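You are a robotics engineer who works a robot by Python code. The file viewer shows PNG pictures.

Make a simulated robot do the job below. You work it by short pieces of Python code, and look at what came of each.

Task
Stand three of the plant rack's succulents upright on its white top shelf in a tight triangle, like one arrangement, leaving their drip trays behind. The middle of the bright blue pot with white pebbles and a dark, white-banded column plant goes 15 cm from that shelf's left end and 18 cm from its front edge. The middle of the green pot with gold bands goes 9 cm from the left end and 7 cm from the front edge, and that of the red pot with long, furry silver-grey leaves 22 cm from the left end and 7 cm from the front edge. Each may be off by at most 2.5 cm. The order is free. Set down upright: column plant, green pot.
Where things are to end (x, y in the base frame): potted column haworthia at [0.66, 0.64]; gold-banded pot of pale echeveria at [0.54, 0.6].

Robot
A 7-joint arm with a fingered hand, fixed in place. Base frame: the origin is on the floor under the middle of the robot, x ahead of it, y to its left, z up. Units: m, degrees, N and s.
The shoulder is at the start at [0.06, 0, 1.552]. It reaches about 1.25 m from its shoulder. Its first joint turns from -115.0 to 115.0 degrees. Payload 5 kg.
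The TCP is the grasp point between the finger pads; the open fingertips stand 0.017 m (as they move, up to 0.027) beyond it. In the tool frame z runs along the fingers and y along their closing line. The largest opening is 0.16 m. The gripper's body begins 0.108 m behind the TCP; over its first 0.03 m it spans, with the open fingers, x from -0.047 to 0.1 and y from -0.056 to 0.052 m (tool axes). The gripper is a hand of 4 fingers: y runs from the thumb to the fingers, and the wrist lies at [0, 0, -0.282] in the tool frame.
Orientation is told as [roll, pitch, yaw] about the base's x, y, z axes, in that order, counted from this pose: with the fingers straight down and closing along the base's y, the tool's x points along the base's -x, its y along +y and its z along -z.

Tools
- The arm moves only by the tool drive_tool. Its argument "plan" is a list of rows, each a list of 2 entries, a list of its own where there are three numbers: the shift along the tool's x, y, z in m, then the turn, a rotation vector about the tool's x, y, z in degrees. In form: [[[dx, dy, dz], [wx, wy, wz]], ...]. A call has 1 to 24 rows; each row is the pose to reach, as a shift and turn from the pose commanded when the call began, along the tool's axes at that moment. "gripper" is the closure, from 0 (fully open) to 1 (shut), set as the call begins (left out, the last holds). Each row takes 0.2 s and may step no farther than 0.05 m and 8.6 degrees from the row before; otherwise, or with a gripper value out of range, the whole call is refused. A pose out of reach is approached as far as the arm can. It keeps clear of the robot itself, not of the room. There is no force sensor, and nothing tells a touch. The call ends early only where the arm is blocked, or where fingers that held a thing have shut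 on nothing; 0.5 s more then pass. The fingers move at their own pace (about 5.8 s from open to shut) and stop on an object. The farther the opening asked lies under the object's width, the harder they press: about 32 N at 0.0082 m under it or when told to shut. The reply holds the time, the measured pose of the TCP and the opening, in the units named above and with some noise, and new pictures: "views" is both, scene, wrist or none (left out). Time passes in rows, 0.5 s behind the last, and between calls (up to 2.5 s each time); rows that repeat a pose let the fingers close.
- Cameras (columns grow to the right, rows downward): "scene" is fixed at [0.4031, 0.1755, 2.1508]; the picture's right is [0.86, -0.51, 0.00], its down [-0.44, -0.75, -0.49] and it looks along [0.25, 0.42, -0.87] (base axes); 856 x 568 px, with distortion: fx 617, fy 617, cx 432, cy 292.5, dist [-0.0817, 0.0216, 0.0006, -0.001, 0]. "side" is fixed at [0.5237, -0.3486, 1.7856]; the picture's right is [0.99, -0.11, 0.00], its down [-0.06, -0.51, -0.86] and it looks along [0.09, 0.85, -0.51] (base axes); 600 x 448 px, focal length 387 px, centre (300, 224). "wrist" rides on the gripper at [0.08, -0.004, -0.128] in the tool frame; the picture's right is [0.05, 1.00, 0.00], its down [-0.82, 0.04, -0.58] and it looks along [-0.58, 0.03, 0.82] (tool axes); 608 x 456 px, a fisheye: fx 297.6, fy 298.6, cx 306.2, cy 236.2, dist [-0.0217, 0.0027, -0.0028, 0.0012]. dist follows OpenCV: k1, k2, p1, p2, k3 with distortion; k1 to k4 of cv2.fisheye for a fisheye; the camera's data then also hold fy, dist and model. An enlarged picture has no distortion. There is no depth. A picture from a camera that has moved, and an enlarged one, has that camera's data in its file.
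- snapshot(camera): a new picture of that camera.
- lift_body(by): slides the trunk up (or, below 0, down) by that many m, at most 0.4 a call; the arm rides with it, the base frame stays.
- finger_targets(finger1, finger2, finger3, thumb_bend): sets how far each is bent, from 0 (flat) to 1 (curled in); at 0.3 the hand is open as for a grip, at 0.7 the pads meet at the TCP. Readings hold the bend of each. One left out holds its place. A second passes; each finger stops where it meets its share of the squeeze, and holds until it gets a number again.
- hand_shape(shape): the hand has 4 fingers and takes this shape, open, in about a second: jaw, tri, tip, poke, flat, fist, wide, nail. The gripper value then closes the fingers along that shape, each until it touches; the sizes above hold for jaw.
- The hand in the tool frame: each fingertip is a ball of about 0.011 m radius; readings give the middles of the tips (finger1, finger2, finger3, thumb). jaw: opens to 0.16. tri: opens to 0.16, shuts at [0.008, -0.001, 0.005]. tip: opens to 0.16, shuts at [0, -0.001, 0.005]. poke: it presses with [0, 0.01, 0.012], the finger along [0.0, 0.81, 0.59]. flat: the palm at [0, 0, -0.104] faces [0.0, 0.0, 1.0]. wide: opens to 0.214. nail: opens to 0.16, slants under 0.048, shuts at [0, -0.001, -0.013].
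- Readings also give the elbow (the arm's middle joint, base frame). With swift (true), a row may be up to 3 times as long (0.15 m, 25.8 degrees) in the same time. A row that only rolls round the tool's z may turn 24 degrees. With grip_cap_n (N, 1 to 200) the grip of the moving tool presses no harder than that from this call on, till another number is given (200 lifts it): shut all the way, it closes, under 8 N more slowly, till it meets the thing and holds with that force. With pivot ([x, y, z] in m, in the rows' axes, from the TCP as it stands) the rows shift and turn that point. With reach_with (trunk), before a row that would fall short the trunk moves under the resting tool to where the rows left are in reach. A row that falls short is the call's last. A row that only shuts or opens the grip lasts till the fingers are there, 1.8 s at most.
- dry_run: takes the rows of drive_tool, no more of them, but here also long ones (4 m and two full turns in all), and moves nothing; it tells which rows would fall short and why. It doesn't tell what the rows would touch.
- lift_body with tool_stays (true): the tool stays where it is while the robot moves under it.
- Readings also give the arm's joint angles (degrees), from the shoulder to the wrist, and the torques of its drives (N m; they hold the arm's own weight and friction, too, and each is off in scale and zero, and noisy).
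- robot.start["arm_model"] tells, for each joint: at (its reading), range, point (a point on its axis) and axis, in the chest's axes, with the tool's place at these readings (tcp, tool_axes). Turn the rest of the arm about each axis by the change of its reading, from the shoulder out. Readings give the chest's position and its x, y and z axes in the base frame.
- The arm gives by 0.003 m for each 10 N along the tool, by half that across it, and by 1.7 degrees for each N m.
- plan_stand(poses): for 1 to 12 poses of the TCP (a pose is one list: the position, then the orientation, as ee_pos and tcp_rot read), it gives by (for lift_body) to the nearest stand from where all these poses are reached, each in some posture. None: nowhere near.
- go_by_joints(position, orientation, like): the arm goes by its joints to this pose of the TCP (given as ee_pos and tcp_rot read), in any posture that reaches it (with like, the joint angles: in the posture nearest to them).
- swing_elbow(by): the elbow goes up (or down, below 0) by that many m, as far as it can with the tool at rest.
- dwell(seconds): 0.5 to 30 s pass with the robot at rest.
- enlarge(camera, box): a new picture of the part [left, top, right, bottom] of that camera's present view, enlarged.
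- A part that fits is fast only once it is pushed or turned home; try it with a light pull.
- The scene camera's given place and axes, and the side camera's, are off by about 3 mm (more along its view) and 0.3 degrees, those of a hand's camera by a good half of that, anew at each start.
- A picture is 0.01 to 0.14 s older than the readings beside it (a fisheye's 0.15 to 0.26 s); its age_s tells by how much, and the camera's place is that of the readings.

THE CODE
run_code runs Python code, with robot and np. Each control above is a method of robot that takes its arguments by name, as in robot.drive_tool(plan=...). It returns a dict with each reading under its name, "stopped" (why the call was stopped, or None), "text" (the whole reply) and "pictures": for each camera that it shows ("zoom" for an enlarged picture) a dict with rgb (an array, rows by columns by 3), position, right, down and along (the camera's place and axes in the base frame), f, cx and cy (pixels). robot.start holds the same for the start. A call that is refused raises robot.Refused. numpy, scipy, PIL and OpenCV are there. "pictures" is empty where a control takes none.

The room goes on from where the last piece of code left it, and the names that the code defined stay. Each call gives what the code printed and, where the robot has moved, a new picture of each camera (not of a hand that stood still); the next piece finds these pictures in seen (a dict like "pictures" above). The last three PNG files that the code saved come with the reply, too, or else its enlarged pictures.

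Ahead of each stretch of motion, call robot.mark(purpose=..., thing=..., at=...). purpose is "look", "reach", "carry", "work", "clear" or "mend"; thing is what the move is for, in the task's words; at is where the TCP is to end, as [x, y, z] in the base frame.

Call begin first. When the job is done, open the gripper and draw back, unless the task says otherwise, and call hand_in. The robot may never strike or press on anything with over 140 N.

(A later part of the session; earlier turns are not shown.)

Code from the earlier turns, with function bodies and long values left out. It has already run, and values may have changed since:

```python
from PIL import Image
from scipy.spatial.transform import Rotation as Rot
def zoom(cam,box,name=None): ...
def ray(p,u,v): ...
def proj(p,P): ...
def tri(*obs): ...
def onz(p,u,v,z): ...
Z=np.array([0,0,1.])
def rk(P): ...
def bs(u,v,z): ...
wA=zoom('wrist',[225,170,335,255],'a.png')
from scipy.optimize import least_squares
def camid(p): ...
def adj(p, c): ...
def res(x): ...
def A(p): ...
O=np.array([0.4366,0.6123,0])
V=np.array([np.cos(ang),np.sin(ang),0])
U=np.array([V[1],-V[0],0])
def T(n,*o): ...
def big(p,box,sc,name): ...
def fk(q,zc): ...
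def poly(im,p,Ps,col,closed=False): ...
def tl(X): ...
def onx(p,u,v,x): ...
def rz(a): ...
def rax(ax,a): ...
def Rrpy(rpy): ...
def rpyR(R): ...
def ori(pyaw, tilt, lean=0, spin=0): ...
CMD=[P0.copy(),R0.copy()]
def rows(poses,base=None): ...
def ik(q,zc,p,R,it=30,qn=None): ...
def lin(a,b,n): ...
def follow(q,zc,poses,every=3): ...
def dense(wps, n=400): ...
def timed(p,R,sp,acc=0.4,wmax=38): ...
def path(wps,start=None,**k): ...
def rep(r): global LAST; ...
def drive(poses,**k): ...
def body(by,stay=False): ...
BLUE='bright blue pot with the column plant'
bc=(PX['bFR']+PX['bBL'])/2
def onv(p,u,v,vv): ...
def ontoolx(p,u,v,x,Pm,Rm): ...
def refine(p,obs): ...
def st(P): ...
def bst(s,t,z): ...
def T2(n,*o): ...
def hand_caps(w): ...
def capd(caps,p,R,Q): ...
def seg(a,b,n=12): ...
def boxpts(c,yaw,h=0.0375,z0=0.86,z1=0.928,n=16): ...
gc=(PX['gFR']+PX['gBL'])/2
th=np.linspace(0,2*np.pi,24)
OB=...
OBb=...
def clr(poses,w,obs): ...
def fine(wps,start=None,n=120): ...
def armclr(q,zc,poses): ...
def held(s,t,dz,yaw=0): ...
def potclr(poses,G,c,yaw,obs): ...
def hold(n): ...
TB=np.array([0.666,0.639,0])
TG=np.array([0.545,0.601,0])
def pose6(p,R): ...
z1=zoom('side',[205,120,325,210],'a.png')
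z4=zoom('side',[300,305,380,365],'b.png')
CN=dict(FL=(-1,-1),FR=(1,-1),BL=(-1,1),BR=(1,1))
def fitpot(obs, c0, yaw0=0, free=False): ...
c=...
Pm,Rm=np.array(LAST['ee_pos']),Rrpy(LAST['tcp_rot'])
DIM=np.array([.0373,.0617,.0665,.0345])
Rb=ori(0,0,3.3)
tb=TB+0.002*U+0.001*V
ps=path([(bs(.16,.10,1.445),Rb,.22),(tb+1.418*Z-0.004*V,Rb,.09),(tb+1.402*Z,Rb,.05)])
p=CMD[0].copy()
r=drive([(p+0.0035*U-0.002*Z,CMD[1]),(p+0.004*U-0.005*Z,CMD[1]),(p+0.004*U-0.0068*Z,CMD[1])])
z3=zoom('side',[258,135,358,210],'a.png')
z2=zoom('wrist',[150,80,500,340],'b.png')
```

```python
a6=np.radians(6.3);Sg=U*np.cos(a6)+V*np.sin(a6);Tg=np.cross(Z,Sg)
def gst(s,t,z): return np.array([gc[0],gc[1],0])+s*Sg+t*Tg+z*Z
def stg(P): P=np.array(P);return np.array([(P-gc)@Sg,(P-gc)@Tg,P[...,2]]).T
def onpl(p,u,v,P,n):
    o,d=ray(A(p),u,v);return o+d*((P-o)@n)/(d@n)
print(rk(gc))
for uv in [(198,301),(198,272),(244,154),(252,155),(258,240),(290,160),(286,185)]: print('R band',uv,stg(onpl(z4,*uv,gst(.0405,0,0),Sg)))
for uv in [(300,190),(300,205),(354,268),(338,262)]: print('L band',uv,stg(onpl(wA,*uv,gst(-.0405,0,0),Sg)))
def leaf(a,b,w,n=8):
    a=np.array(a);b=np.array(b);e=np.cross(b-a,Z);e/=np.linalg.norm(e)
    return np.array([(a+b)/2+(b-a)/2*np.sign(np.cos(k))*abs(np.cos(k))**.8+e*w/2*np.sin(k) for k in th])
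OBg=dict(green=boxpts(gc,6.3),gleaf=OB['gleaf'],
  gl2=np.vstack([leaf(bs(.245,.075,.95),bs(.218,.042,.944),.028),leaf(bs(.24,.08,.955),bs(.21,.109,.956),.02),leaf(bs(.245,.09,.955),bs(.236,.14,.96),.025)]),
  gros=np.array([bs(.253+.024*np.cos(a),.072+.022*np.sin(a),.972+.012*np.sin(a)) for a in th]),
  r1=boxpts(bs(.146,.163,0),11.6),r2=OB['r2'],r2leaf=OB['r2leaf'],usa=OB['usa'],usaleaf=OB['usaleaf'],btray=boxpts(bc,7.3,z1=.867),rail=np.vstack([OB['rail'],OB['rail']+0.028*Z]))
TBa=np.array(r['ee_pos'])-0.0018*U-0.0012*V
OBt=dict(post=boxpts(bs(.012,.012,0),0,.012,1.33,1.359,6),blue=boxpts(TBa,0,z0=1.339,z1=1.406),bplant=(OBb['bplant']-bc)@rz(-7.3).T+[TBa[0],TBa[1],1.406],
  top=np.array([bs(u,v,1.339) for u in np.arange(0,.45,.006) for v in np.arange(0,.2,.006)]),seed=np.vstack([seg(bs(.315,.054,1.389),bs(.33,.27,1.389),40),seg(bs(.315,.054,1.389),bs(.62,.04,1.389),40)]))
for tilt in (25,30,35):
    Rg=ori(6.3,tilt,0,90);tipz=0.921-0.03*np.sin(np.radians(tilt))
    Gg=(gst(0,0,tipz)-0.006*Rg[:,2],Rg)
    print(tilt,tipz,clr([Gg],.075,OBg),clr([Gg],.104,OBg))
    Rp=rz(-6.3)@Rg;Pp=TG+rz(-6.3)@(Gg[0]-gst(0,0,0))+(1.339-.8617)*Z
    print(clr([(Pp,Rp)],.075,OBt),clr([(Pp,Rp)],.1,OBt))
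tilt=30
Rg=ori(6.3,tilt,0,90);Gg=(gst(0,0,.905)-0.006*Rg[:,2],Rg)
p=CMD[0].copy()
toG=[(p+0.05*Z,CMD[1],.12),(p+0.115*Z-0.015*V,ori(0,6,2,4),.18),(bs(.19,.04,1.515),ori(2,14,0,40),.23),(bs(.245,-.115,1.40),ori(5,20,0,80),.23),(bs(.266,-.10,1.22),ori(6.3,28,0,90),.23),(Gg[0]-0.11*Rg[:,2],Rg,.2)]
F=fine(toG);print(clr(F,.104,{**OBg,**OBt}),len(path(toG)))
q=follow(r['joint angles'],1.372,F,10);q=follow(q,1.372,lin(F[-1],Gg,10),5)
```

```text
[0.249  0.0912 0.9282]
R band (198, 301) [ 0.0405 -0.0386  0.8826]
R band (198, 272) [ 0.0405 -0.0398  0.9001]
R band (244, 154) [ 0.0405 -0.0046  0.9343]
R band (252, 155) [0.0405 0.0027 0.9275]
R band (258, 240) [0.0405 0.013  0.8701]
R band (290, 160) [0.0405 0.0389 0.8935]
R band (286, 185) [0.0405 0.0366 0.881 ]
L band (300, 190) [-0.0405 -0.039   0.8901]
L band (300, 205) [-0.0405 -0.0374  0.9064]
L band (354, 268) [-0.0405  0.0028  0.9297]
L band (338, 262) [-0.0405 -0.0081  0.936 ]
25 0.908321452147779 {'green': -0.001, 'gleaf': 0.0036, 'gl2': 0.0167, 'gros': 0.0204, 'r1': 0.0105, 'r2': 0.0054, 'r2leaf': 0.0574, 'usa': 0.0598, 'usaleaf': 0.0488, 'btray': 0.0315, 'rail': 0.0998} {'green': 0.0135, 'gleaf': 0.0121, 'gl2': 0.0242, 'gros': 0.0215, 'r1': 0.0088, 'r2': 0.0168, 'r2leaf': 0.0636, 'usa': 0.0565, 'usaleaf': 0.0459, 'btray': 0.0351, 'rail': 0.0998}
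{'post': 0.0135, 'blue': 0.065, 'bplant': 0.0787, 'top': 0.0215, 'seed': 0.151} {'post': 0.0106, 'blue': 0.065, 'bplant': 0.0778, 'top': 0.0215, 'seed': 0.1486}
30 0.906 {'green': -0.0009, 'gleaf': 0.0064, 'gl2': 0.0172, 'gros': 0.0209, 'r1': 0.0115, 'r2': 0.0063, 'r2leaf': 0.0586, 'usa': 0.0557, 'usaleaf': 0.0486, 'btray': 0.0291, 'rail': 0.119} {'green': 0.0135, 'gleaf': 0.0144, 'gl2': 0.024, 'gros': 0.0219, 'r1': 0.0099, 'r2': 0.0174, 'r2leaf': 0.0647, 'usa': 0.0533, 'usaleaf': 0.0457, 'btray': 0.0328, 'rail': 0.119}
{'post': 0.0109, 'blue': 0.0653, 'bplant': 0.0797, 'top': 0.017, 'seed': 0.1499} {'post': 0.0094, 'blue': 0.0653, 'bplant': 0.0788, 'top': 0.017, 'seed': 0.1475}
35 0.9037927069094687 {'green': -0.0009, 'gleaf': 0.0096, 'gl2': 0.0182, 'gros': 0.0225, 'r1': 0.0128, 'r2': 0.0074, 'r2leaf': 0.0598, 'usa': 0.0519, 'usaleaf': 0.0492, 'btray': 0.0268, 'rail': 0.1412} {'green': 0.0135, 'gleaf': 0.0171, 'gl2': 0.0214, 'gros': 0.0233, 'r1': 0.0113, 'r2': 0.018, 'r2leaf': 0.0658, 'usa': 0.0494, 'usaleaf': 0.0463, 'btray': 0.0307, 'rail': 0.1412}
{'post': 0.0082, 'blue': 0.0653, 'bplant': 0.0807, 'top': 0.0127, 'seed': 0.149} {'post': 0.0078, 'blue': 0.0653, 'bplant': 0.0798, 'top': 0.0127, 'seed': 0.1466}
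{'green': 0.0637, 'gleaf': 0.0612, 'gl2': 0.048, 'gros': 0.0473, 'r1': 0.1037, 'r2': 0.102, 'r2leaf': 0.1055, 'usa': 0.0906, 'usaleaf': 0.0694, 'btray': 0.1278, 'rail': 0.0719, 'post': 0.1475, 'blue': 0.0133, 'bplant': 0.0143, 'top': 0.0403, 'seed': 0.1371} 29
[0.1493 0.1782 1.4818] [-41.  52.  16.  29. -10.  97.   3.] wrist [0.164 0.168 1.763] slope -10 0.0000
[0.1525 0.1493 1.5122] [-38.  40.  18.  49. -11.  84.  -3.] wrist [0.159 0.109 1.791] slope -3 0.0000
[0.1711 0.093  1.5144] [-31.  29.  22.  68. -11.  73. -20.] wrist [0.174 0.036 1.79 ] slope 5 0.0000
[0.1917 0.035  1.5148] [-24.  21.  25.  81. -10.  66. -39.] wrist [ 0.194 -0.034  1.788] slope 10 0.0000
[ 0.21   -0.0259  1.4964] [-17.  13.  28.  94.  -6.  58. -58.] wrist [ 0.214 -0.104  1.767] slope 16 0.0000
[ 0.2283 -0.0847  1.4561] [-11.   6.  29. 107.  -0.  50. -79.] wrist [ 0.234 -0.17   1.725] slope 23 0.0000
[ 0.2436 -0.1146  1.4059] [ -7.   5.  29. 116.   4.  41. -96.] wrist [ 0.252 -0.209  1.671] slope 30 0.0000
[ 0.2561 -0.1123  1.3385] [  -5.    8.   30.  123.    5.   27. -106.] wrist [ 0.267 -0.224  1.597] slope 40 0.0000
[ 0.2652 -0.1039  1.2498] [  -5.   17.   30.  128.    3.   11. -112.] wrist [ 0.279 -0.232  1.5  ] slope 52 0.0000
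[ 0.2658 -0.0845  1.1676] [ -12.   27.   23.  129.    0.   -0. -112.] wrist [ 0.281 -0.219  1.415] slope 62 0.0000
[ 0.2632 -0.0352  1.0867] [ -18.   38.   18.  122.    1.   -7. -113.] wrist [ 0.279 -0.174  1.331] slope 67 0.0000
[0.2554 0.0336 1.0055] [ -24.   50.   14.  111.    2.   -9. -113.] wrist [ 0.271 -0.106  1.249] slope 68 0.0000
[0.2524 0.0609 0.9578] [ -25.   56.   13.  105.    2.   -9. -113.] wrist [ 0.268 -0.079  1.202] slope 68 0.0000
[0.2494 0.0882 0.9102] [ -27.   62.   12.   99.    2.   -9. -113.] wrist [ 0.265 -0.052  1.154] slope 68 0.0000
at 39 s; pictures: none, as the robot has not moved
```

```python
GREEN='green pot with gold bands'
Gg=(gst(0.001,0.002,.903)-0.006*Rg[:,2],Rg)
p=CMD[0].copy()
up=[(p+0.05*Z,CMD[1],.13),(p+0.115*Z-0.015*V,ori(0,6,2,4),.2)]
robot.mark(purpose='clear',thing=BLUE,at=[float(x) for x in up[-1][0]])
r=drive(hold(1),gripper=0.34)
if r['gripper_width']>0.098:
    r=drive(path(up))
    toG=[(bs(.19,.04,1.51),ori(2,14,0,40),.23),(bs(.24,-.10,1.40),ori(5,20,0,80),.23),(bs(.266,-.09,1.22),ori(6.3,28,0,90),.23),(Gg[0]-0.11*Rg[:,2],Rg,.2)]
    ps=path(toG);c=clr(fine(toG),.104,{**OBg,**OBt});print(len(ps),c)
    d=robot.dry_run(plan=rows(ps[:24]));print(d['text'])
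    if len(ps)<=24 and min(c.values())>0.012 and 'every row is in reach' in d['text']:
        robot.mark(purpose='reach',thing=GREEN,at=[float(x) for x in Gg[0]])
        r=drive(ps)
z3=zoom('scene',[340,170,520,290],'a.png')
z2=zoom('wrist',[180,140,440,380],'b.png')
```

```text
stopped None t 40.5 pos [0.6693, 0.6386, 1.3931] [0.1459 0.1831 1.3931] rot [0.0, 3.2, -45.1] w 0.102
 cmd [0.6709 0.6355 1.3952] [  0.    3.3 -45. ] q [-39.7, 52.5, 16.1, 40.1, -9.5, 88.3, 5.0] elbow [0.3784, 0.2778, 1.6432] chest [0.0011, 0.0002, 1.3716]
 bend [0.44, 0.44, 0.44, 0.45] tips [[0.03, 0.0632, 0.0067], [0.0004, 0.0633, 0.0074], [-0.0301, 0.063, 0.0066], [-0.0003, -0.065, 0.0044]] tq [-0.59, -46.21, -0.06, -15.65, -0.01, 0.09, -0.13]
stopped None t 42.6 pos [0.6599, 0.6279, 1.5066] [0.1469 0.1689 1.5066] rot [5.9, 1.6, -41.0] w 0.102
 cmd [0.6603 0.6249 1.5102] [  6.1   1.6 -40.8] q [-40.0, 45.7, 16.3, 38.7, -10.2, 90.7, 1.3] elbow [0.3472, 0.2593, 1.6897] chest [0.0013, 0.0006, 1.3716]
 bend [0.44, 0.44, 0.44, 0.45] tips [[0.03, 0.0632, 0.0067], [0.0004, 0.0633, 0.0074], [-0.0301, 0.063, 0.0066], [-0.0003, -0.065, 0.0044]] tq [-0.59, -43.56, -0.68, -15.75, -0.15, 0.04, -0.07]
24 {'green': 0.0607, 'gleaf': 0.0589, 'gl2': 0.0451, 'gros': 0.0456, 'r1': 0.1009, 'r2': 0.0991, 'r2leaf': 0.1038, 'usa': 0.0883, 'usaleaf': 0.0673, 'btray': 0.1253, 'rail': 0.0582, 'post': 0.1577, 'blue': 0.0901, 'bplant': 0.0175, 'top': 0.0582, 'seed': 0.1338}
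every row is in reach
fingertips at the last pose, as now bent (base frame): [[0.578, 0.481, 0.979], [0.594, 0.501, 0.994], [0.611, 0.521, 1.009], [0.693, 0.42, 0.997]]
stopped None t 49.3 pos [0.64, 0.4587, 1.001] [0.2524 0.0352 1.001 ] rot [0.0, -29.8, 51.2] w 0.102
 cmd [0.6429 0.4564 1.0035] [  0.  -30.   51.3] q [-25.2, 50.2, 12.5, 110.8, -3.4, -8.6, -107.0] elbow [0.4276, 0.1821, 1.661] chest [0.001, 0.0001, 1.3719]
 bend [0.44, 0.44, 0.44, 0.45] tips [[0.03, 0.0632, 0.0067], [0.0004, 0.0633, 0.0074], [-0.0301, 0.063, 0.0066], [-0.0003, -0.065, 0.0044]] tq [-1.11, -38.34, 0.26, -7.61, -0.15, -0.84, 0.0]
at 50 s; pictures: scene, wrist, side, a.png, b.png
```

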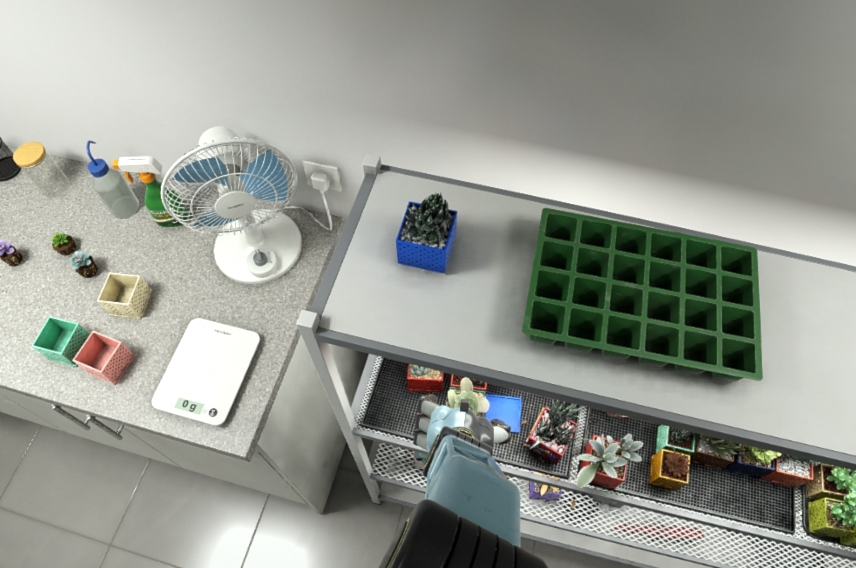

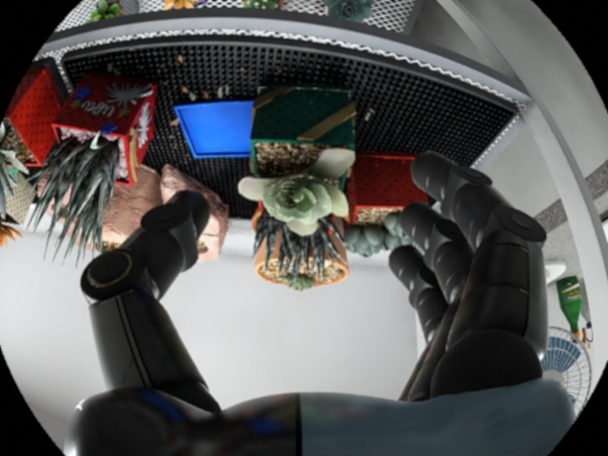

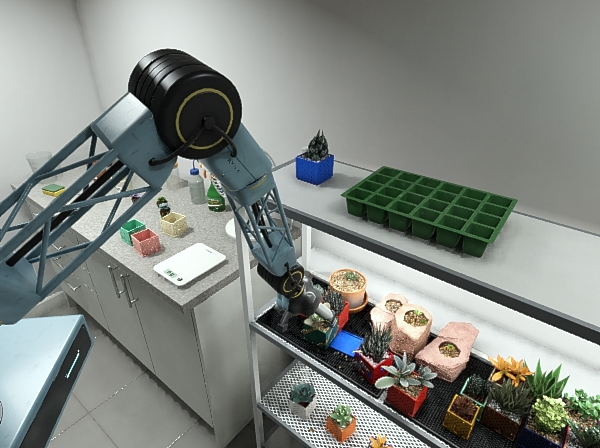

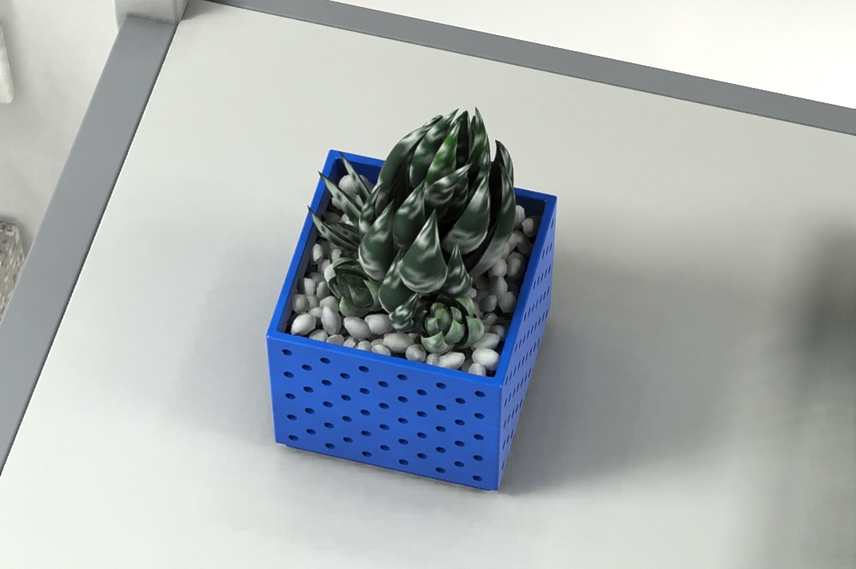

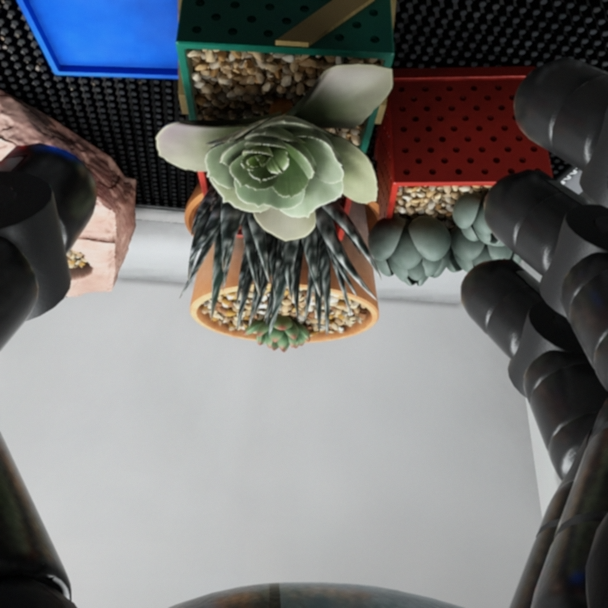

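```python
cs=np.array([onz(A(z3),*uv,1.4055) for uv in[(266,334),(501,385),(557,195),(330,150)]]);print('blue',cs.mean(0),rk(cs.mean(0)),np.linalg.norm(cs[0]-cs[1]))
TBa=cs.mean(0)
e=[stg(onz(A(z2),*uv,0.9283)) for uv in[(176,42),(394,53)]];print(e)
off=np.array(LAST['ee_pos'])-CMD[0];print(off)
if abs(e[0][0]+e[1][0])<0.008:
    ps=path([(Gg[0]-0.8*off-0.04*Rg[:,2],Rg,.13),(Gg[0]-0.8*off,Rg,.06)])
    r=drive(ps);print(stg(r['ee_pos']),stg(Gg[0]))
    z3=zoom('side',[275,280,375,355],'a.png')
    z2=zoom('wrist',[150,80,500,340],'b.png')
```

```text
blue [0.6683 0.6377 1.4055] [0.1459 0.1818 1.4055] 0.07466317641590715
[array([ 0.0369, -0.035 ,  0.9283]), array([-0.0378, -0.0349,  0.9283])]
[-0.0029  0.0023 -0.0025]
stopped None t 54.3 pos [0.6792, 0.5003, 0.9072] [0.2507 0.0923 0.9072] rot [0.1, -29.8, 51.2] w 0.102
 cmd [0.6797 0.4974 0.9102] [  0.  -30.   51.3] q [-28.1, 62.6, 10.7, 98.0, -4.7, -8.4, -105.8] elbow [0.4638, 0.2255, 1.5664] chest [0.0012, 0.0002, 1.3719]
 bend [0.44, 0.44, 0.44, 0.45] tips [[0.03, 0.0632, 0.0067], [0.0004, 0.0633, 0.0074], [-0.0301, 0.063, 0.0066], [-0.0003, -0.065, 0.0044]] tq [-1.05, -42.93, 0.59, -7.32, -0.06, -0.79, -0.06]
[0.0018 0.001  0.9072] [ 0.001  -0.001   0.9082]
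at 55 s; pictures: scene, wrist, side, a.png, b.png
```

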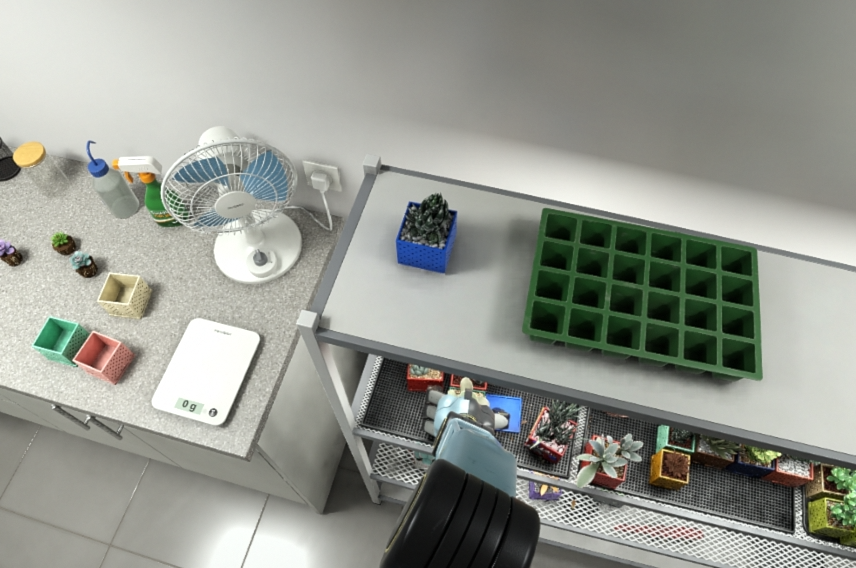

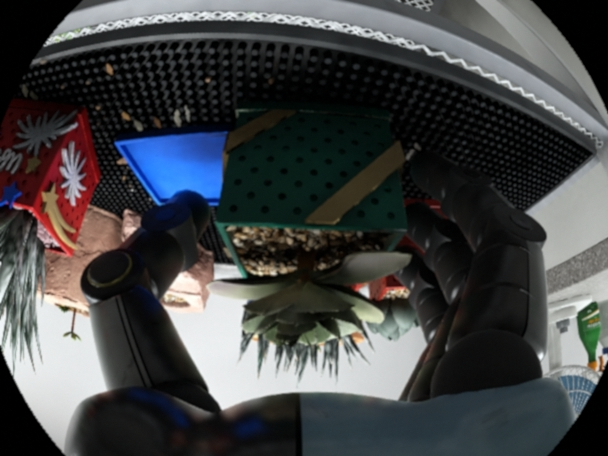

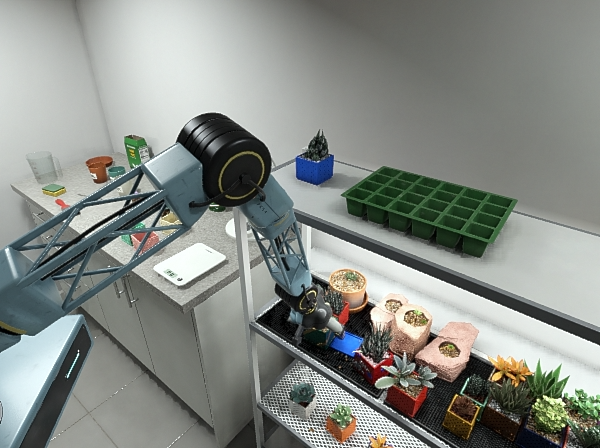

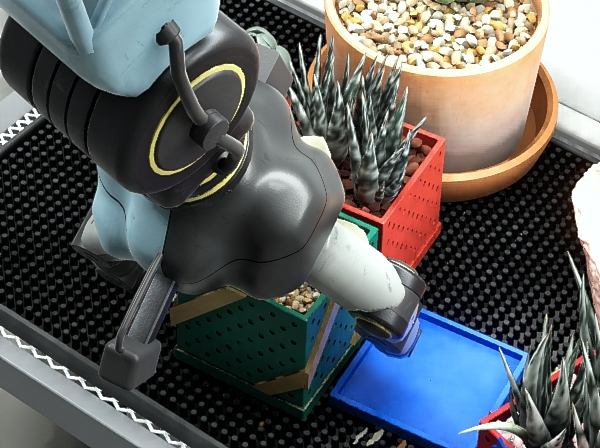

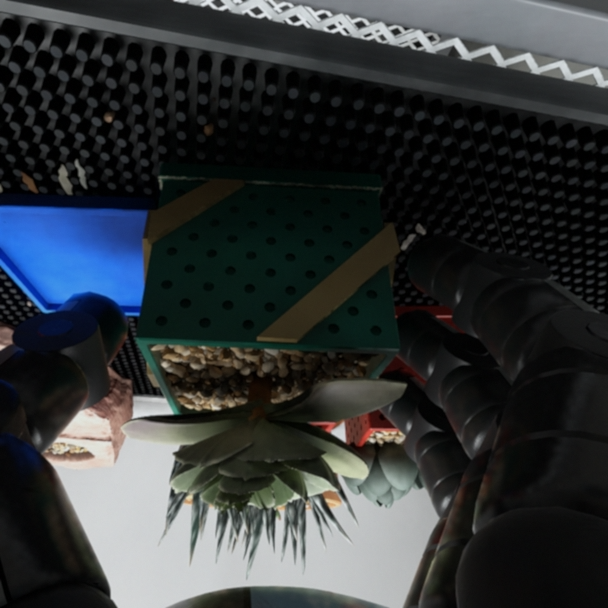

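```python
wG0=z2
r=drive(hold(1),gripper=1.0,grip_cap_n=18)
rG1=r;GG=(CMD[0].copy(),CMD[1].copy())
wG1=zoom('wrist',[150,80,500,340])
if 0.062<r['gripper_width']<0.082:
    robot.mark(purpose='carry',thing=GREEN,at=[0.546,0.601,1.385])
    p=CMD[0].copy()
    r=drive(path([(p+0.007*Z,Rg,.03),(p+0.014*Z-0.003*Tg,Rg,.03)]))
def gam(z,name,g=0.6): Image.fromarray(((z['rgb']/255.)**g*255).astype(np.uint8)).save(name)
z3=zoom('side',[285,300,365,360]);gam(z3,'a.png',.7)
z2=zoom('wrist',[170,40,450,270]);gam(z2,'b.png')
```

```text
stopped None t 59.9 pos [0.679, 0.5007, 0.907] [0.2503 0.0925 0.907 ] rot [0.1, -29.9, 51.2] w 0.0694
 cmd [0.6797 0.4974 0.9102] [  0.  -30.   51.3] q [-28.1, 62.6, 10.7, 98.1, -4.7, -8.5, -105.8] elbow [0.4661, 0.225, 1.5626] chest [0.0012, 0.0002, 1.3719]
 bend [0.53, 0.53, 0.53, 0.52] tips [[0.0289, 0.0454, 0.0054], [-0.0003, 0.0445, 0.0058], [-0.0302, 0.0446, 0.006], [-0.0001, -0.0482, 0.0045]] tq [0.35, -42.73, -0.26, -8.48, -0.27, -0.92, -0.09]
stopped None t 61.1 pos [0.6769, 0.4971, 0.921] [0.2514 0.0885 0.921 ] rot [0.0, -29.9, 51.2] w 0.0696
 cmd [0.6778 0.4951 0.9242] [  0.  -30.   51.3] q [-27.9, 60.9, 10.8, 99.5, -4.9, -8.3, -105.5] elbow [0.4619, 0.2206, 1.5777] chest [0.0012, -0.0, 1.3719]
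 bend [0.53, 0.53, 0.53, 0.52] tips [[0.0297, 0.0448, 0.0066], [-0.0003, 0.0445, 0.0058], [-0.0302, 0.0446, 0.006], [-0.0001, -0.0482, 0.0045]] tq [-0.94, -44.01, 1.21, -8.81, -0.18, -1.26, -0.08]
at 62 s; pictures: scene, wrist, side, a.png, b.png
```

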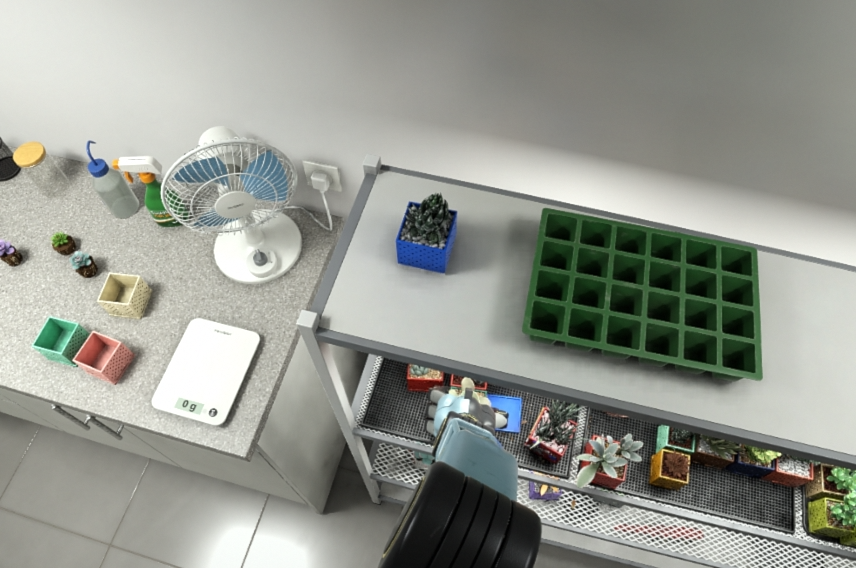

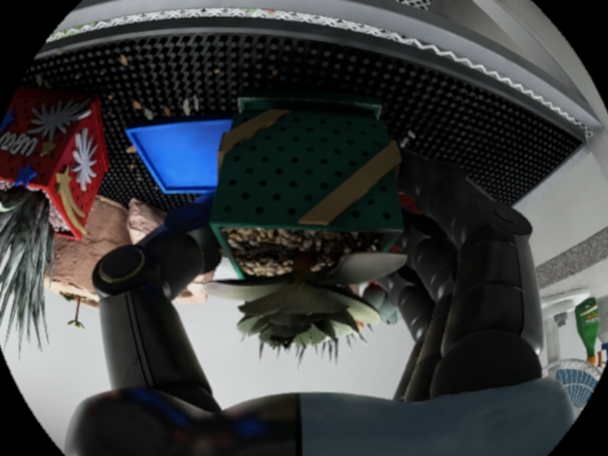

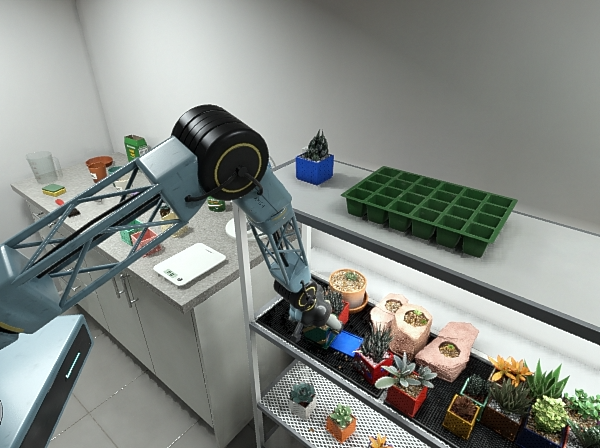

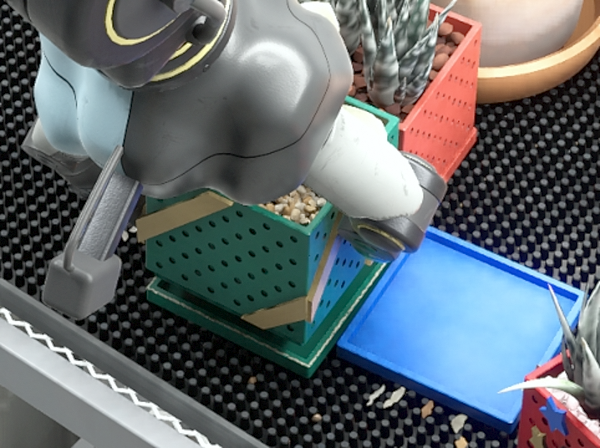

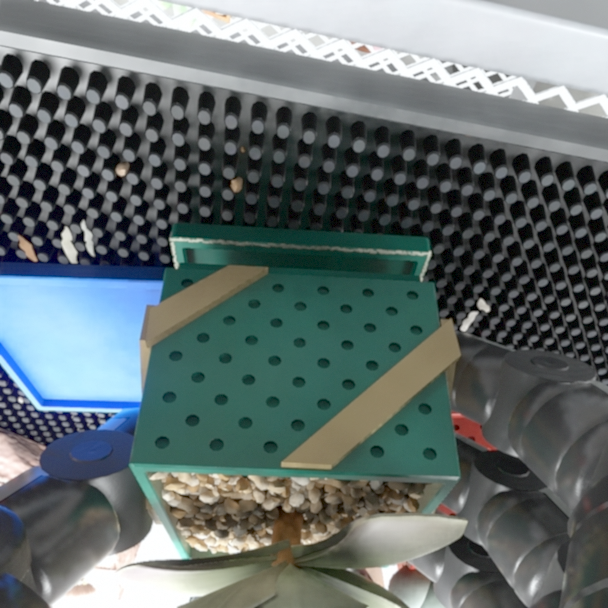

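```python
wG2=z2
off=np.array(LAST['ee_pos'])-CMD[0];print(off)
Rgp=ori(0,30,0,90)
relG=rz(-6.3)@(np.array(rG1['ee_pos'])-gst(0.002,0,.8617));print(rk(O+relG))
TG=bs(.086,.069,0)
Pg=TG+relG+1.339*Z-off;print(Pg,rk(Pg))
p=CMD[0].copy()
cg=[(p-0.035*Tg+0.012*Z,Rg,.09),(bs(.262,-.04,1.02),Rg,.2),(bs(.255,-.095,1.2),ori(5.5,30,0,90),.22),(bs(.19,-.085,1.40),ori(2.5,30,0,90),.22),(bs(.12,.0,1.44),ori(.5,30,0,90),.2),(Pg+0.03*Z-.006*V+.002*U,Rgp,.1),(Pg+0.006*Z,Rgp,.05)]
F=fine(cg);ps=path(cg);print(len(ps))
ob={k:v for k,v in {**OBg,**OBt}.items() if k[0]!='g'}
print(clr(F,.075,ob));print(potclr(F,GG,gc,6.3,ob))
q=follow(LAST['joint angles'],1.372,F,8)
print(robot.dry_run(plan=rows(ps[:24]))['text'])
```

```text
[-0.0009  0.002  -0.0032]
[-0.0006  0.0011  0.0453]
[0.5475 0.5995 1.3875] [0.0875 0.0694 1.3875]
25
{'r1': 0.0143, 'r2': 0.0059, 'r2leaf': 0.0561, 'usa': 0.0594, 'usaleaf': 0.0442, 'btray': 0.0425, 'rail': 0.0291, 'post': 0.0176, 'blue': 0.0614, 'bplant': 0.0729, 'top': 0.022, 'seed': 0.1387}
{'r1': 0.0216, 'r2': 0.0063, 'r2leaf': 0.0226, 'usa': 0.0928, 'usaleaf': 0.0988, 'btray': 0.012, 'rail': 0.0115, 'post': 0.0235, 'blue': 0.0369, 'bplant': 0.05, 'top': 0.0073, 'seed': 0.1249}
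[0.2579 0.0446 0.9404] [ -26.   57.   11.  107.   -6.  -12. -106.] wrist [ 0.273 -0.095  1.184] slope 71 0.0000
[ 0.2606 -0.0004  0.9727] [ -24.   52.   12.  115.   -6.  -14. -106.] wrist [ 0.276 -0.14   1.217] slope 73 0.0000
[ 0.262  -0.0359  1.0131] [ -22.   46.   13.  121.   -7.  -15. -106.] wrist [ 0.277 -0.176  1.257] slope 74 0.0000
[ 0.2615 -0.0588  1.0577] [ -20.   40.   15.  126.   -7.  -13. -105.] wrist [ 0.277 -0.199  1.302] slope 72 0.0000
[ 0.2599 -0.0785  1.1089] [ -17.   33.   17.  129.   -7.   -9. -104.] wrist [ 0.275 -0.219  1.353] slope 69 0.0000
[ 0.2574 -0.0917  1.1621] [ -13.   26.   22.  131.   -8.   -4. -102.] wrist [ 0.271 -0.232  1.406] slope 64 0.0000
[ 0.2538 -0.095   1.2134] [  -9.   21.   27.  130.   -7.    2. -101.] wrist [ 0.267 -0.235  1.457] slope 58 0.0000
[ 0.244  -0.0941  1.2687] [  -4.   15.   33.  129.   -4.    9. -101.] wrist [ 0.256 -0.234  1.513] slope 51 0.0000
[ 0.2279 -0.092   1.3245] [  -2.   10.   38.  126.   -1.   16. -101.] wrist [ 0.238 -0.232  1.568] slope 44 0.0000
[ 0.2078 -0.0887  1.3723] [  -2.    6.   39.  124.    1.   22. -100.] wrist [ 0.216 -0.229  1.616] slope 38 0.0000
[ 0.1861 -0.0834  1.4042] [ -4.   4.  39. 121.   0.  26. -95.] wrist [ 0.192 -0.224  1.648] slope 34 0.0000
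[ 0.1553 -0.0519  1.4275] [ -9.   6.  39. 115.  -9.  30. -83.] wrist [ 0.159 -0.193  1.671] slope 30 0.0000
[ 0.1233 -0.0053  1.4398] [-16.  12.  38. 108. -18.  34. -72.] wrist [ 0.125 -0.146  1.684] slope 27 0.0000
[0.0975 0.0443 1.4302] [-23.  18.  35. 101. -25.  36. -64.] wrist [ 0.098 -0.097  1.674] slope 26 0.0000
[0.0875 0.0694 1.3935] [-27.  22.  32. 100. -30.  34. -60.] wrist [ 0.087 -0.071  1.637] slope 28 0.0000
every row is in reach
fingertips at the last pose, as now bent (base frame): [[0.498, 0.617, 1.376], [0.516, 0.635, 1.392], [0.534, 0.654, 1.407], [0.581, 0.569, 1.394]]
at 64 s; pictures: scene, wrist, side
```

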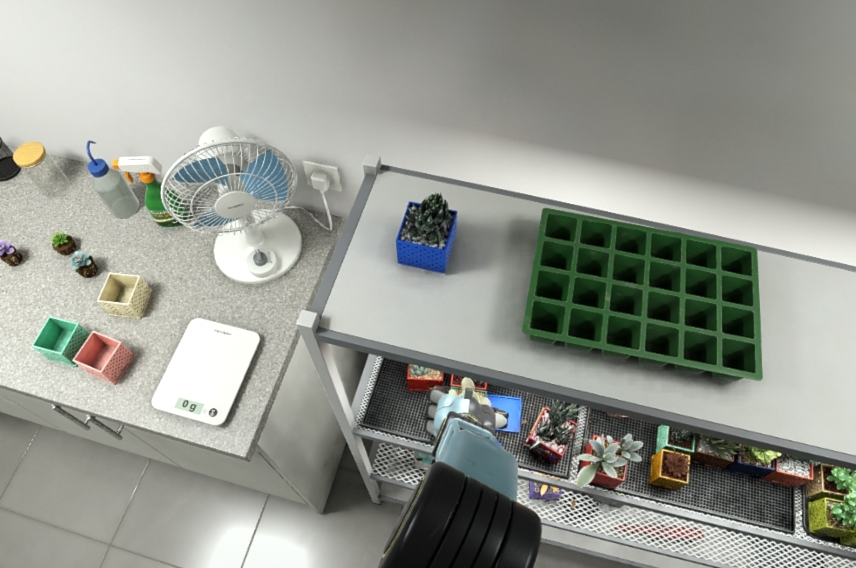

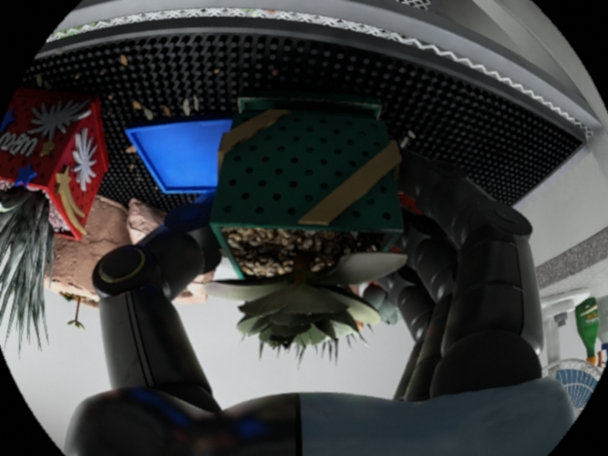

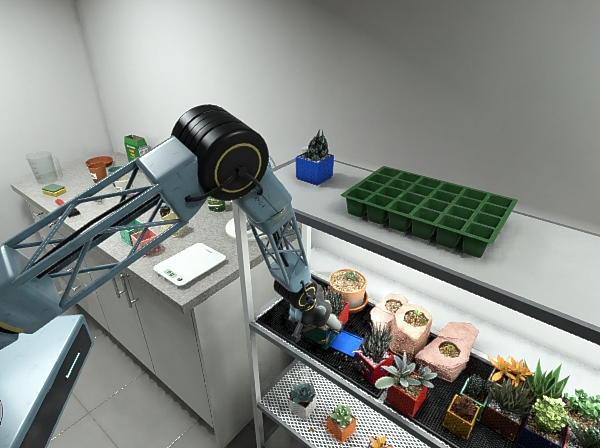

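```python
cg=[(p-0.035*Tg+0.012*Z,Rg,.09),(bs(.262,-.04,1.02),Rg,.2),(bs(.255,-.098,1.2),ori(5.5,30,0,90),.22),(bs(.19,-.088,1.40),ori(2.5,30,0,90),.22),(bs(.12,.0,1.44),ori(.5,30,0,90),.2),(Pg+0.035*Z-.009*V+.003*U,Rgp,.11),(Pg+0.012*Z,Rgp,.07)]
ps=path(cg);print(len(ps))
r=drive(ps)
z3=zoom('side',[225,145,325,220]);gam(z3,'a.png',.7)
z2=zoom('wrist',[170,40,450,270]);gam(z2,'b.png')
```

```text
24
stopped None t 72.3 pos [0.5466, 0.6032, 1.397] [0.0842 0.0713 1.397 ] rot [0.1, -29.9, 45.2] w 0.0696
 cmd [0.5475 0.5995 1.3995] [  0. -30.  45.] q [-28.7, 22.2, 30.3, 99.2, -28.2, 34.1, -61.3] elbow [0.2453, 0.1298, 1.8203] chest [0.0012, 0.0004, 1.3717]
 bend [0.53, 0.53, 0.53, 0.52] tips [[0.0297, 0.0448, 0.0066], [-0.0003, 0.0445, 0.0058], [-0.0302, 0.0446, 0.006], [-0.0001, -0.0482, 0.0045]] tq [-0.36, -31.74, 1.15, -17.08, -0.42, -1.14, -0.12]
at 73 s; pictures: scene, wrist, side, a.png, b.png
```

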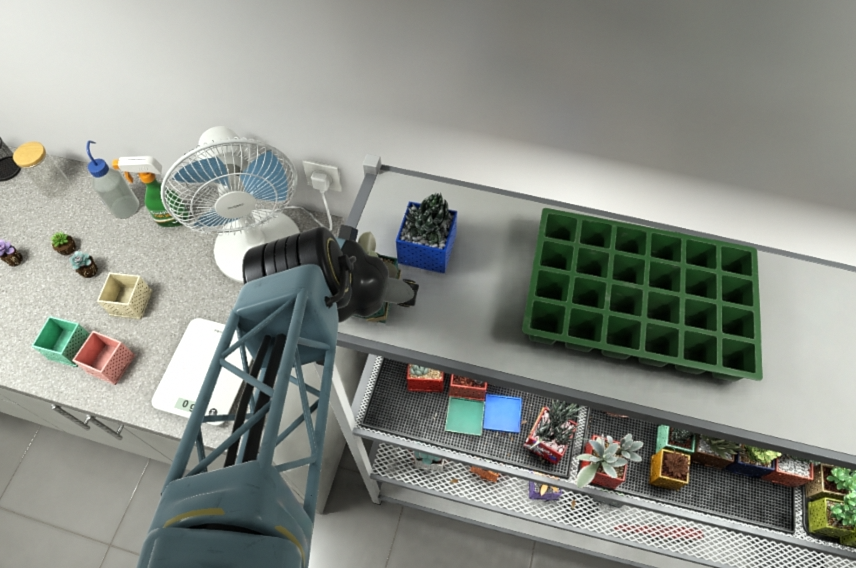

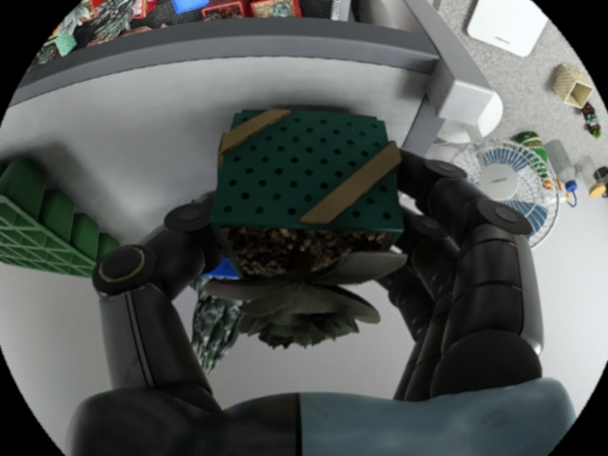

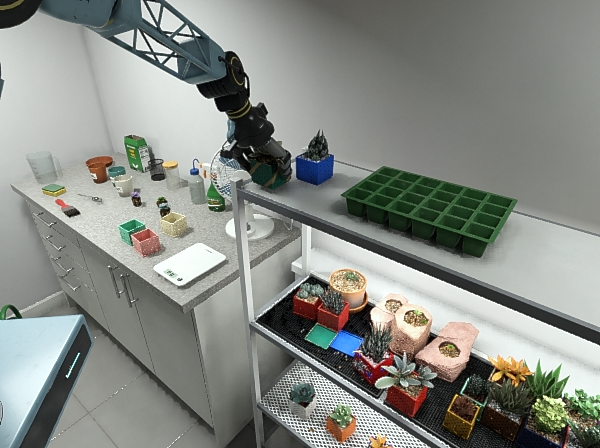

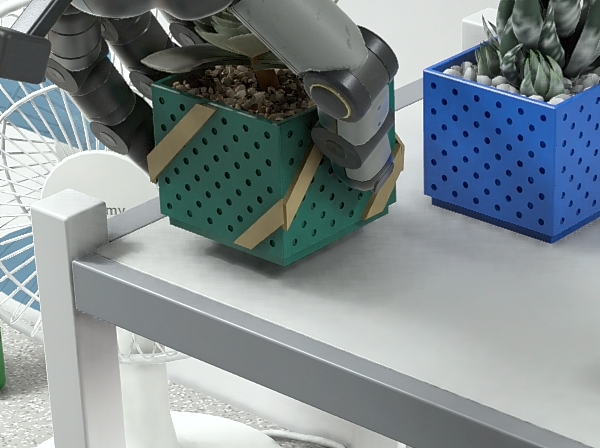

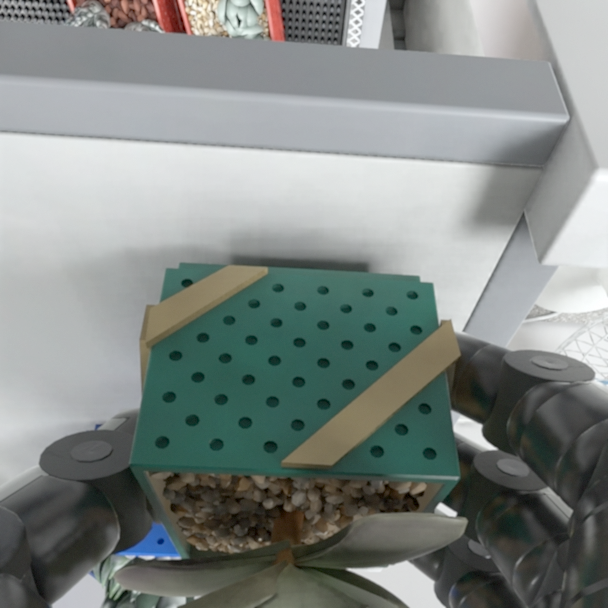

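```python
c,Rp,dm=fitpot([(z3,151,84,'FL',0),(z3,279,125,'FR',0),(z3,161,213,'FL',1),(z3,283,259,'FR',1),(z3,285,267,'FR',2),(z3,170,224,'FL',2),
 (z2,130,466,'FR',0),(z2,460,477,'FL',0),(z2,165,268,'FR',1),(z2,434,283,'FL',1),(z2,180,263,'FR',2),(z2,419,276,'FL',2),(z2,182,558,'BR',0)],np.array(LAST['ee_pos']))
dz=c[2]-1.4055;print('gap',dz)
if 0.008<dz<0.017 and Rp[2,2]>np.cos(np.radians(2)):
    p=CMD[0].copy()
    r=drive(path([(p-(dz+0.0008)*Z,Rgp,.02)]))
    z3=zoom('side',[225,145,325,220]);gam(z3,'a.png',.7)
    z2=zoom('wrist',[170,40,450,270]);gam(z2,'b.png')
```

```text
rim centre [0.5475 0.6036 1.417 ] [0.0846 0.0723 1.417 ] up [-0.2265  0.1349] yaw -0.11339096315557437 dims [0.0375 0.0614 0.0666 0.0346] camoff [ 0.0009 -0.     -0.0011] res 1.5748289191114964
gap 0.011529484435268023
stopped None t 76.5 pos [0.5464, 0.6017, 1.3842] [0.0851 0.0701 1.3842] rot [0.1, -30.1, 45.1] w 0.0696
 cmd [0.5475 0.5995 1.3871] [  0. -30.  45.] q [-29.1, 22.7, 29.6, 100.2, -29.0, 32.7, -60.5] elbow [0.2486, 0.1302, 1.817] chest [0.0011, -0.0, 1.3718]
 bend [0.53, 0.53, 0.53, 0.52] tips [[0.0297, 0.0448, 0.0066], [-0.0003, 0.0445, 0.0058], [-0.0302, 0.0446, 0.006], [-0.0001, -0.0482, 0.0045]] tq [-1.08, -29.58, 1.87, -15.55, -0.27, -0.7, -0.08]
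at 77 s; pictures: scene, wrist, side, a.png, b.png
```

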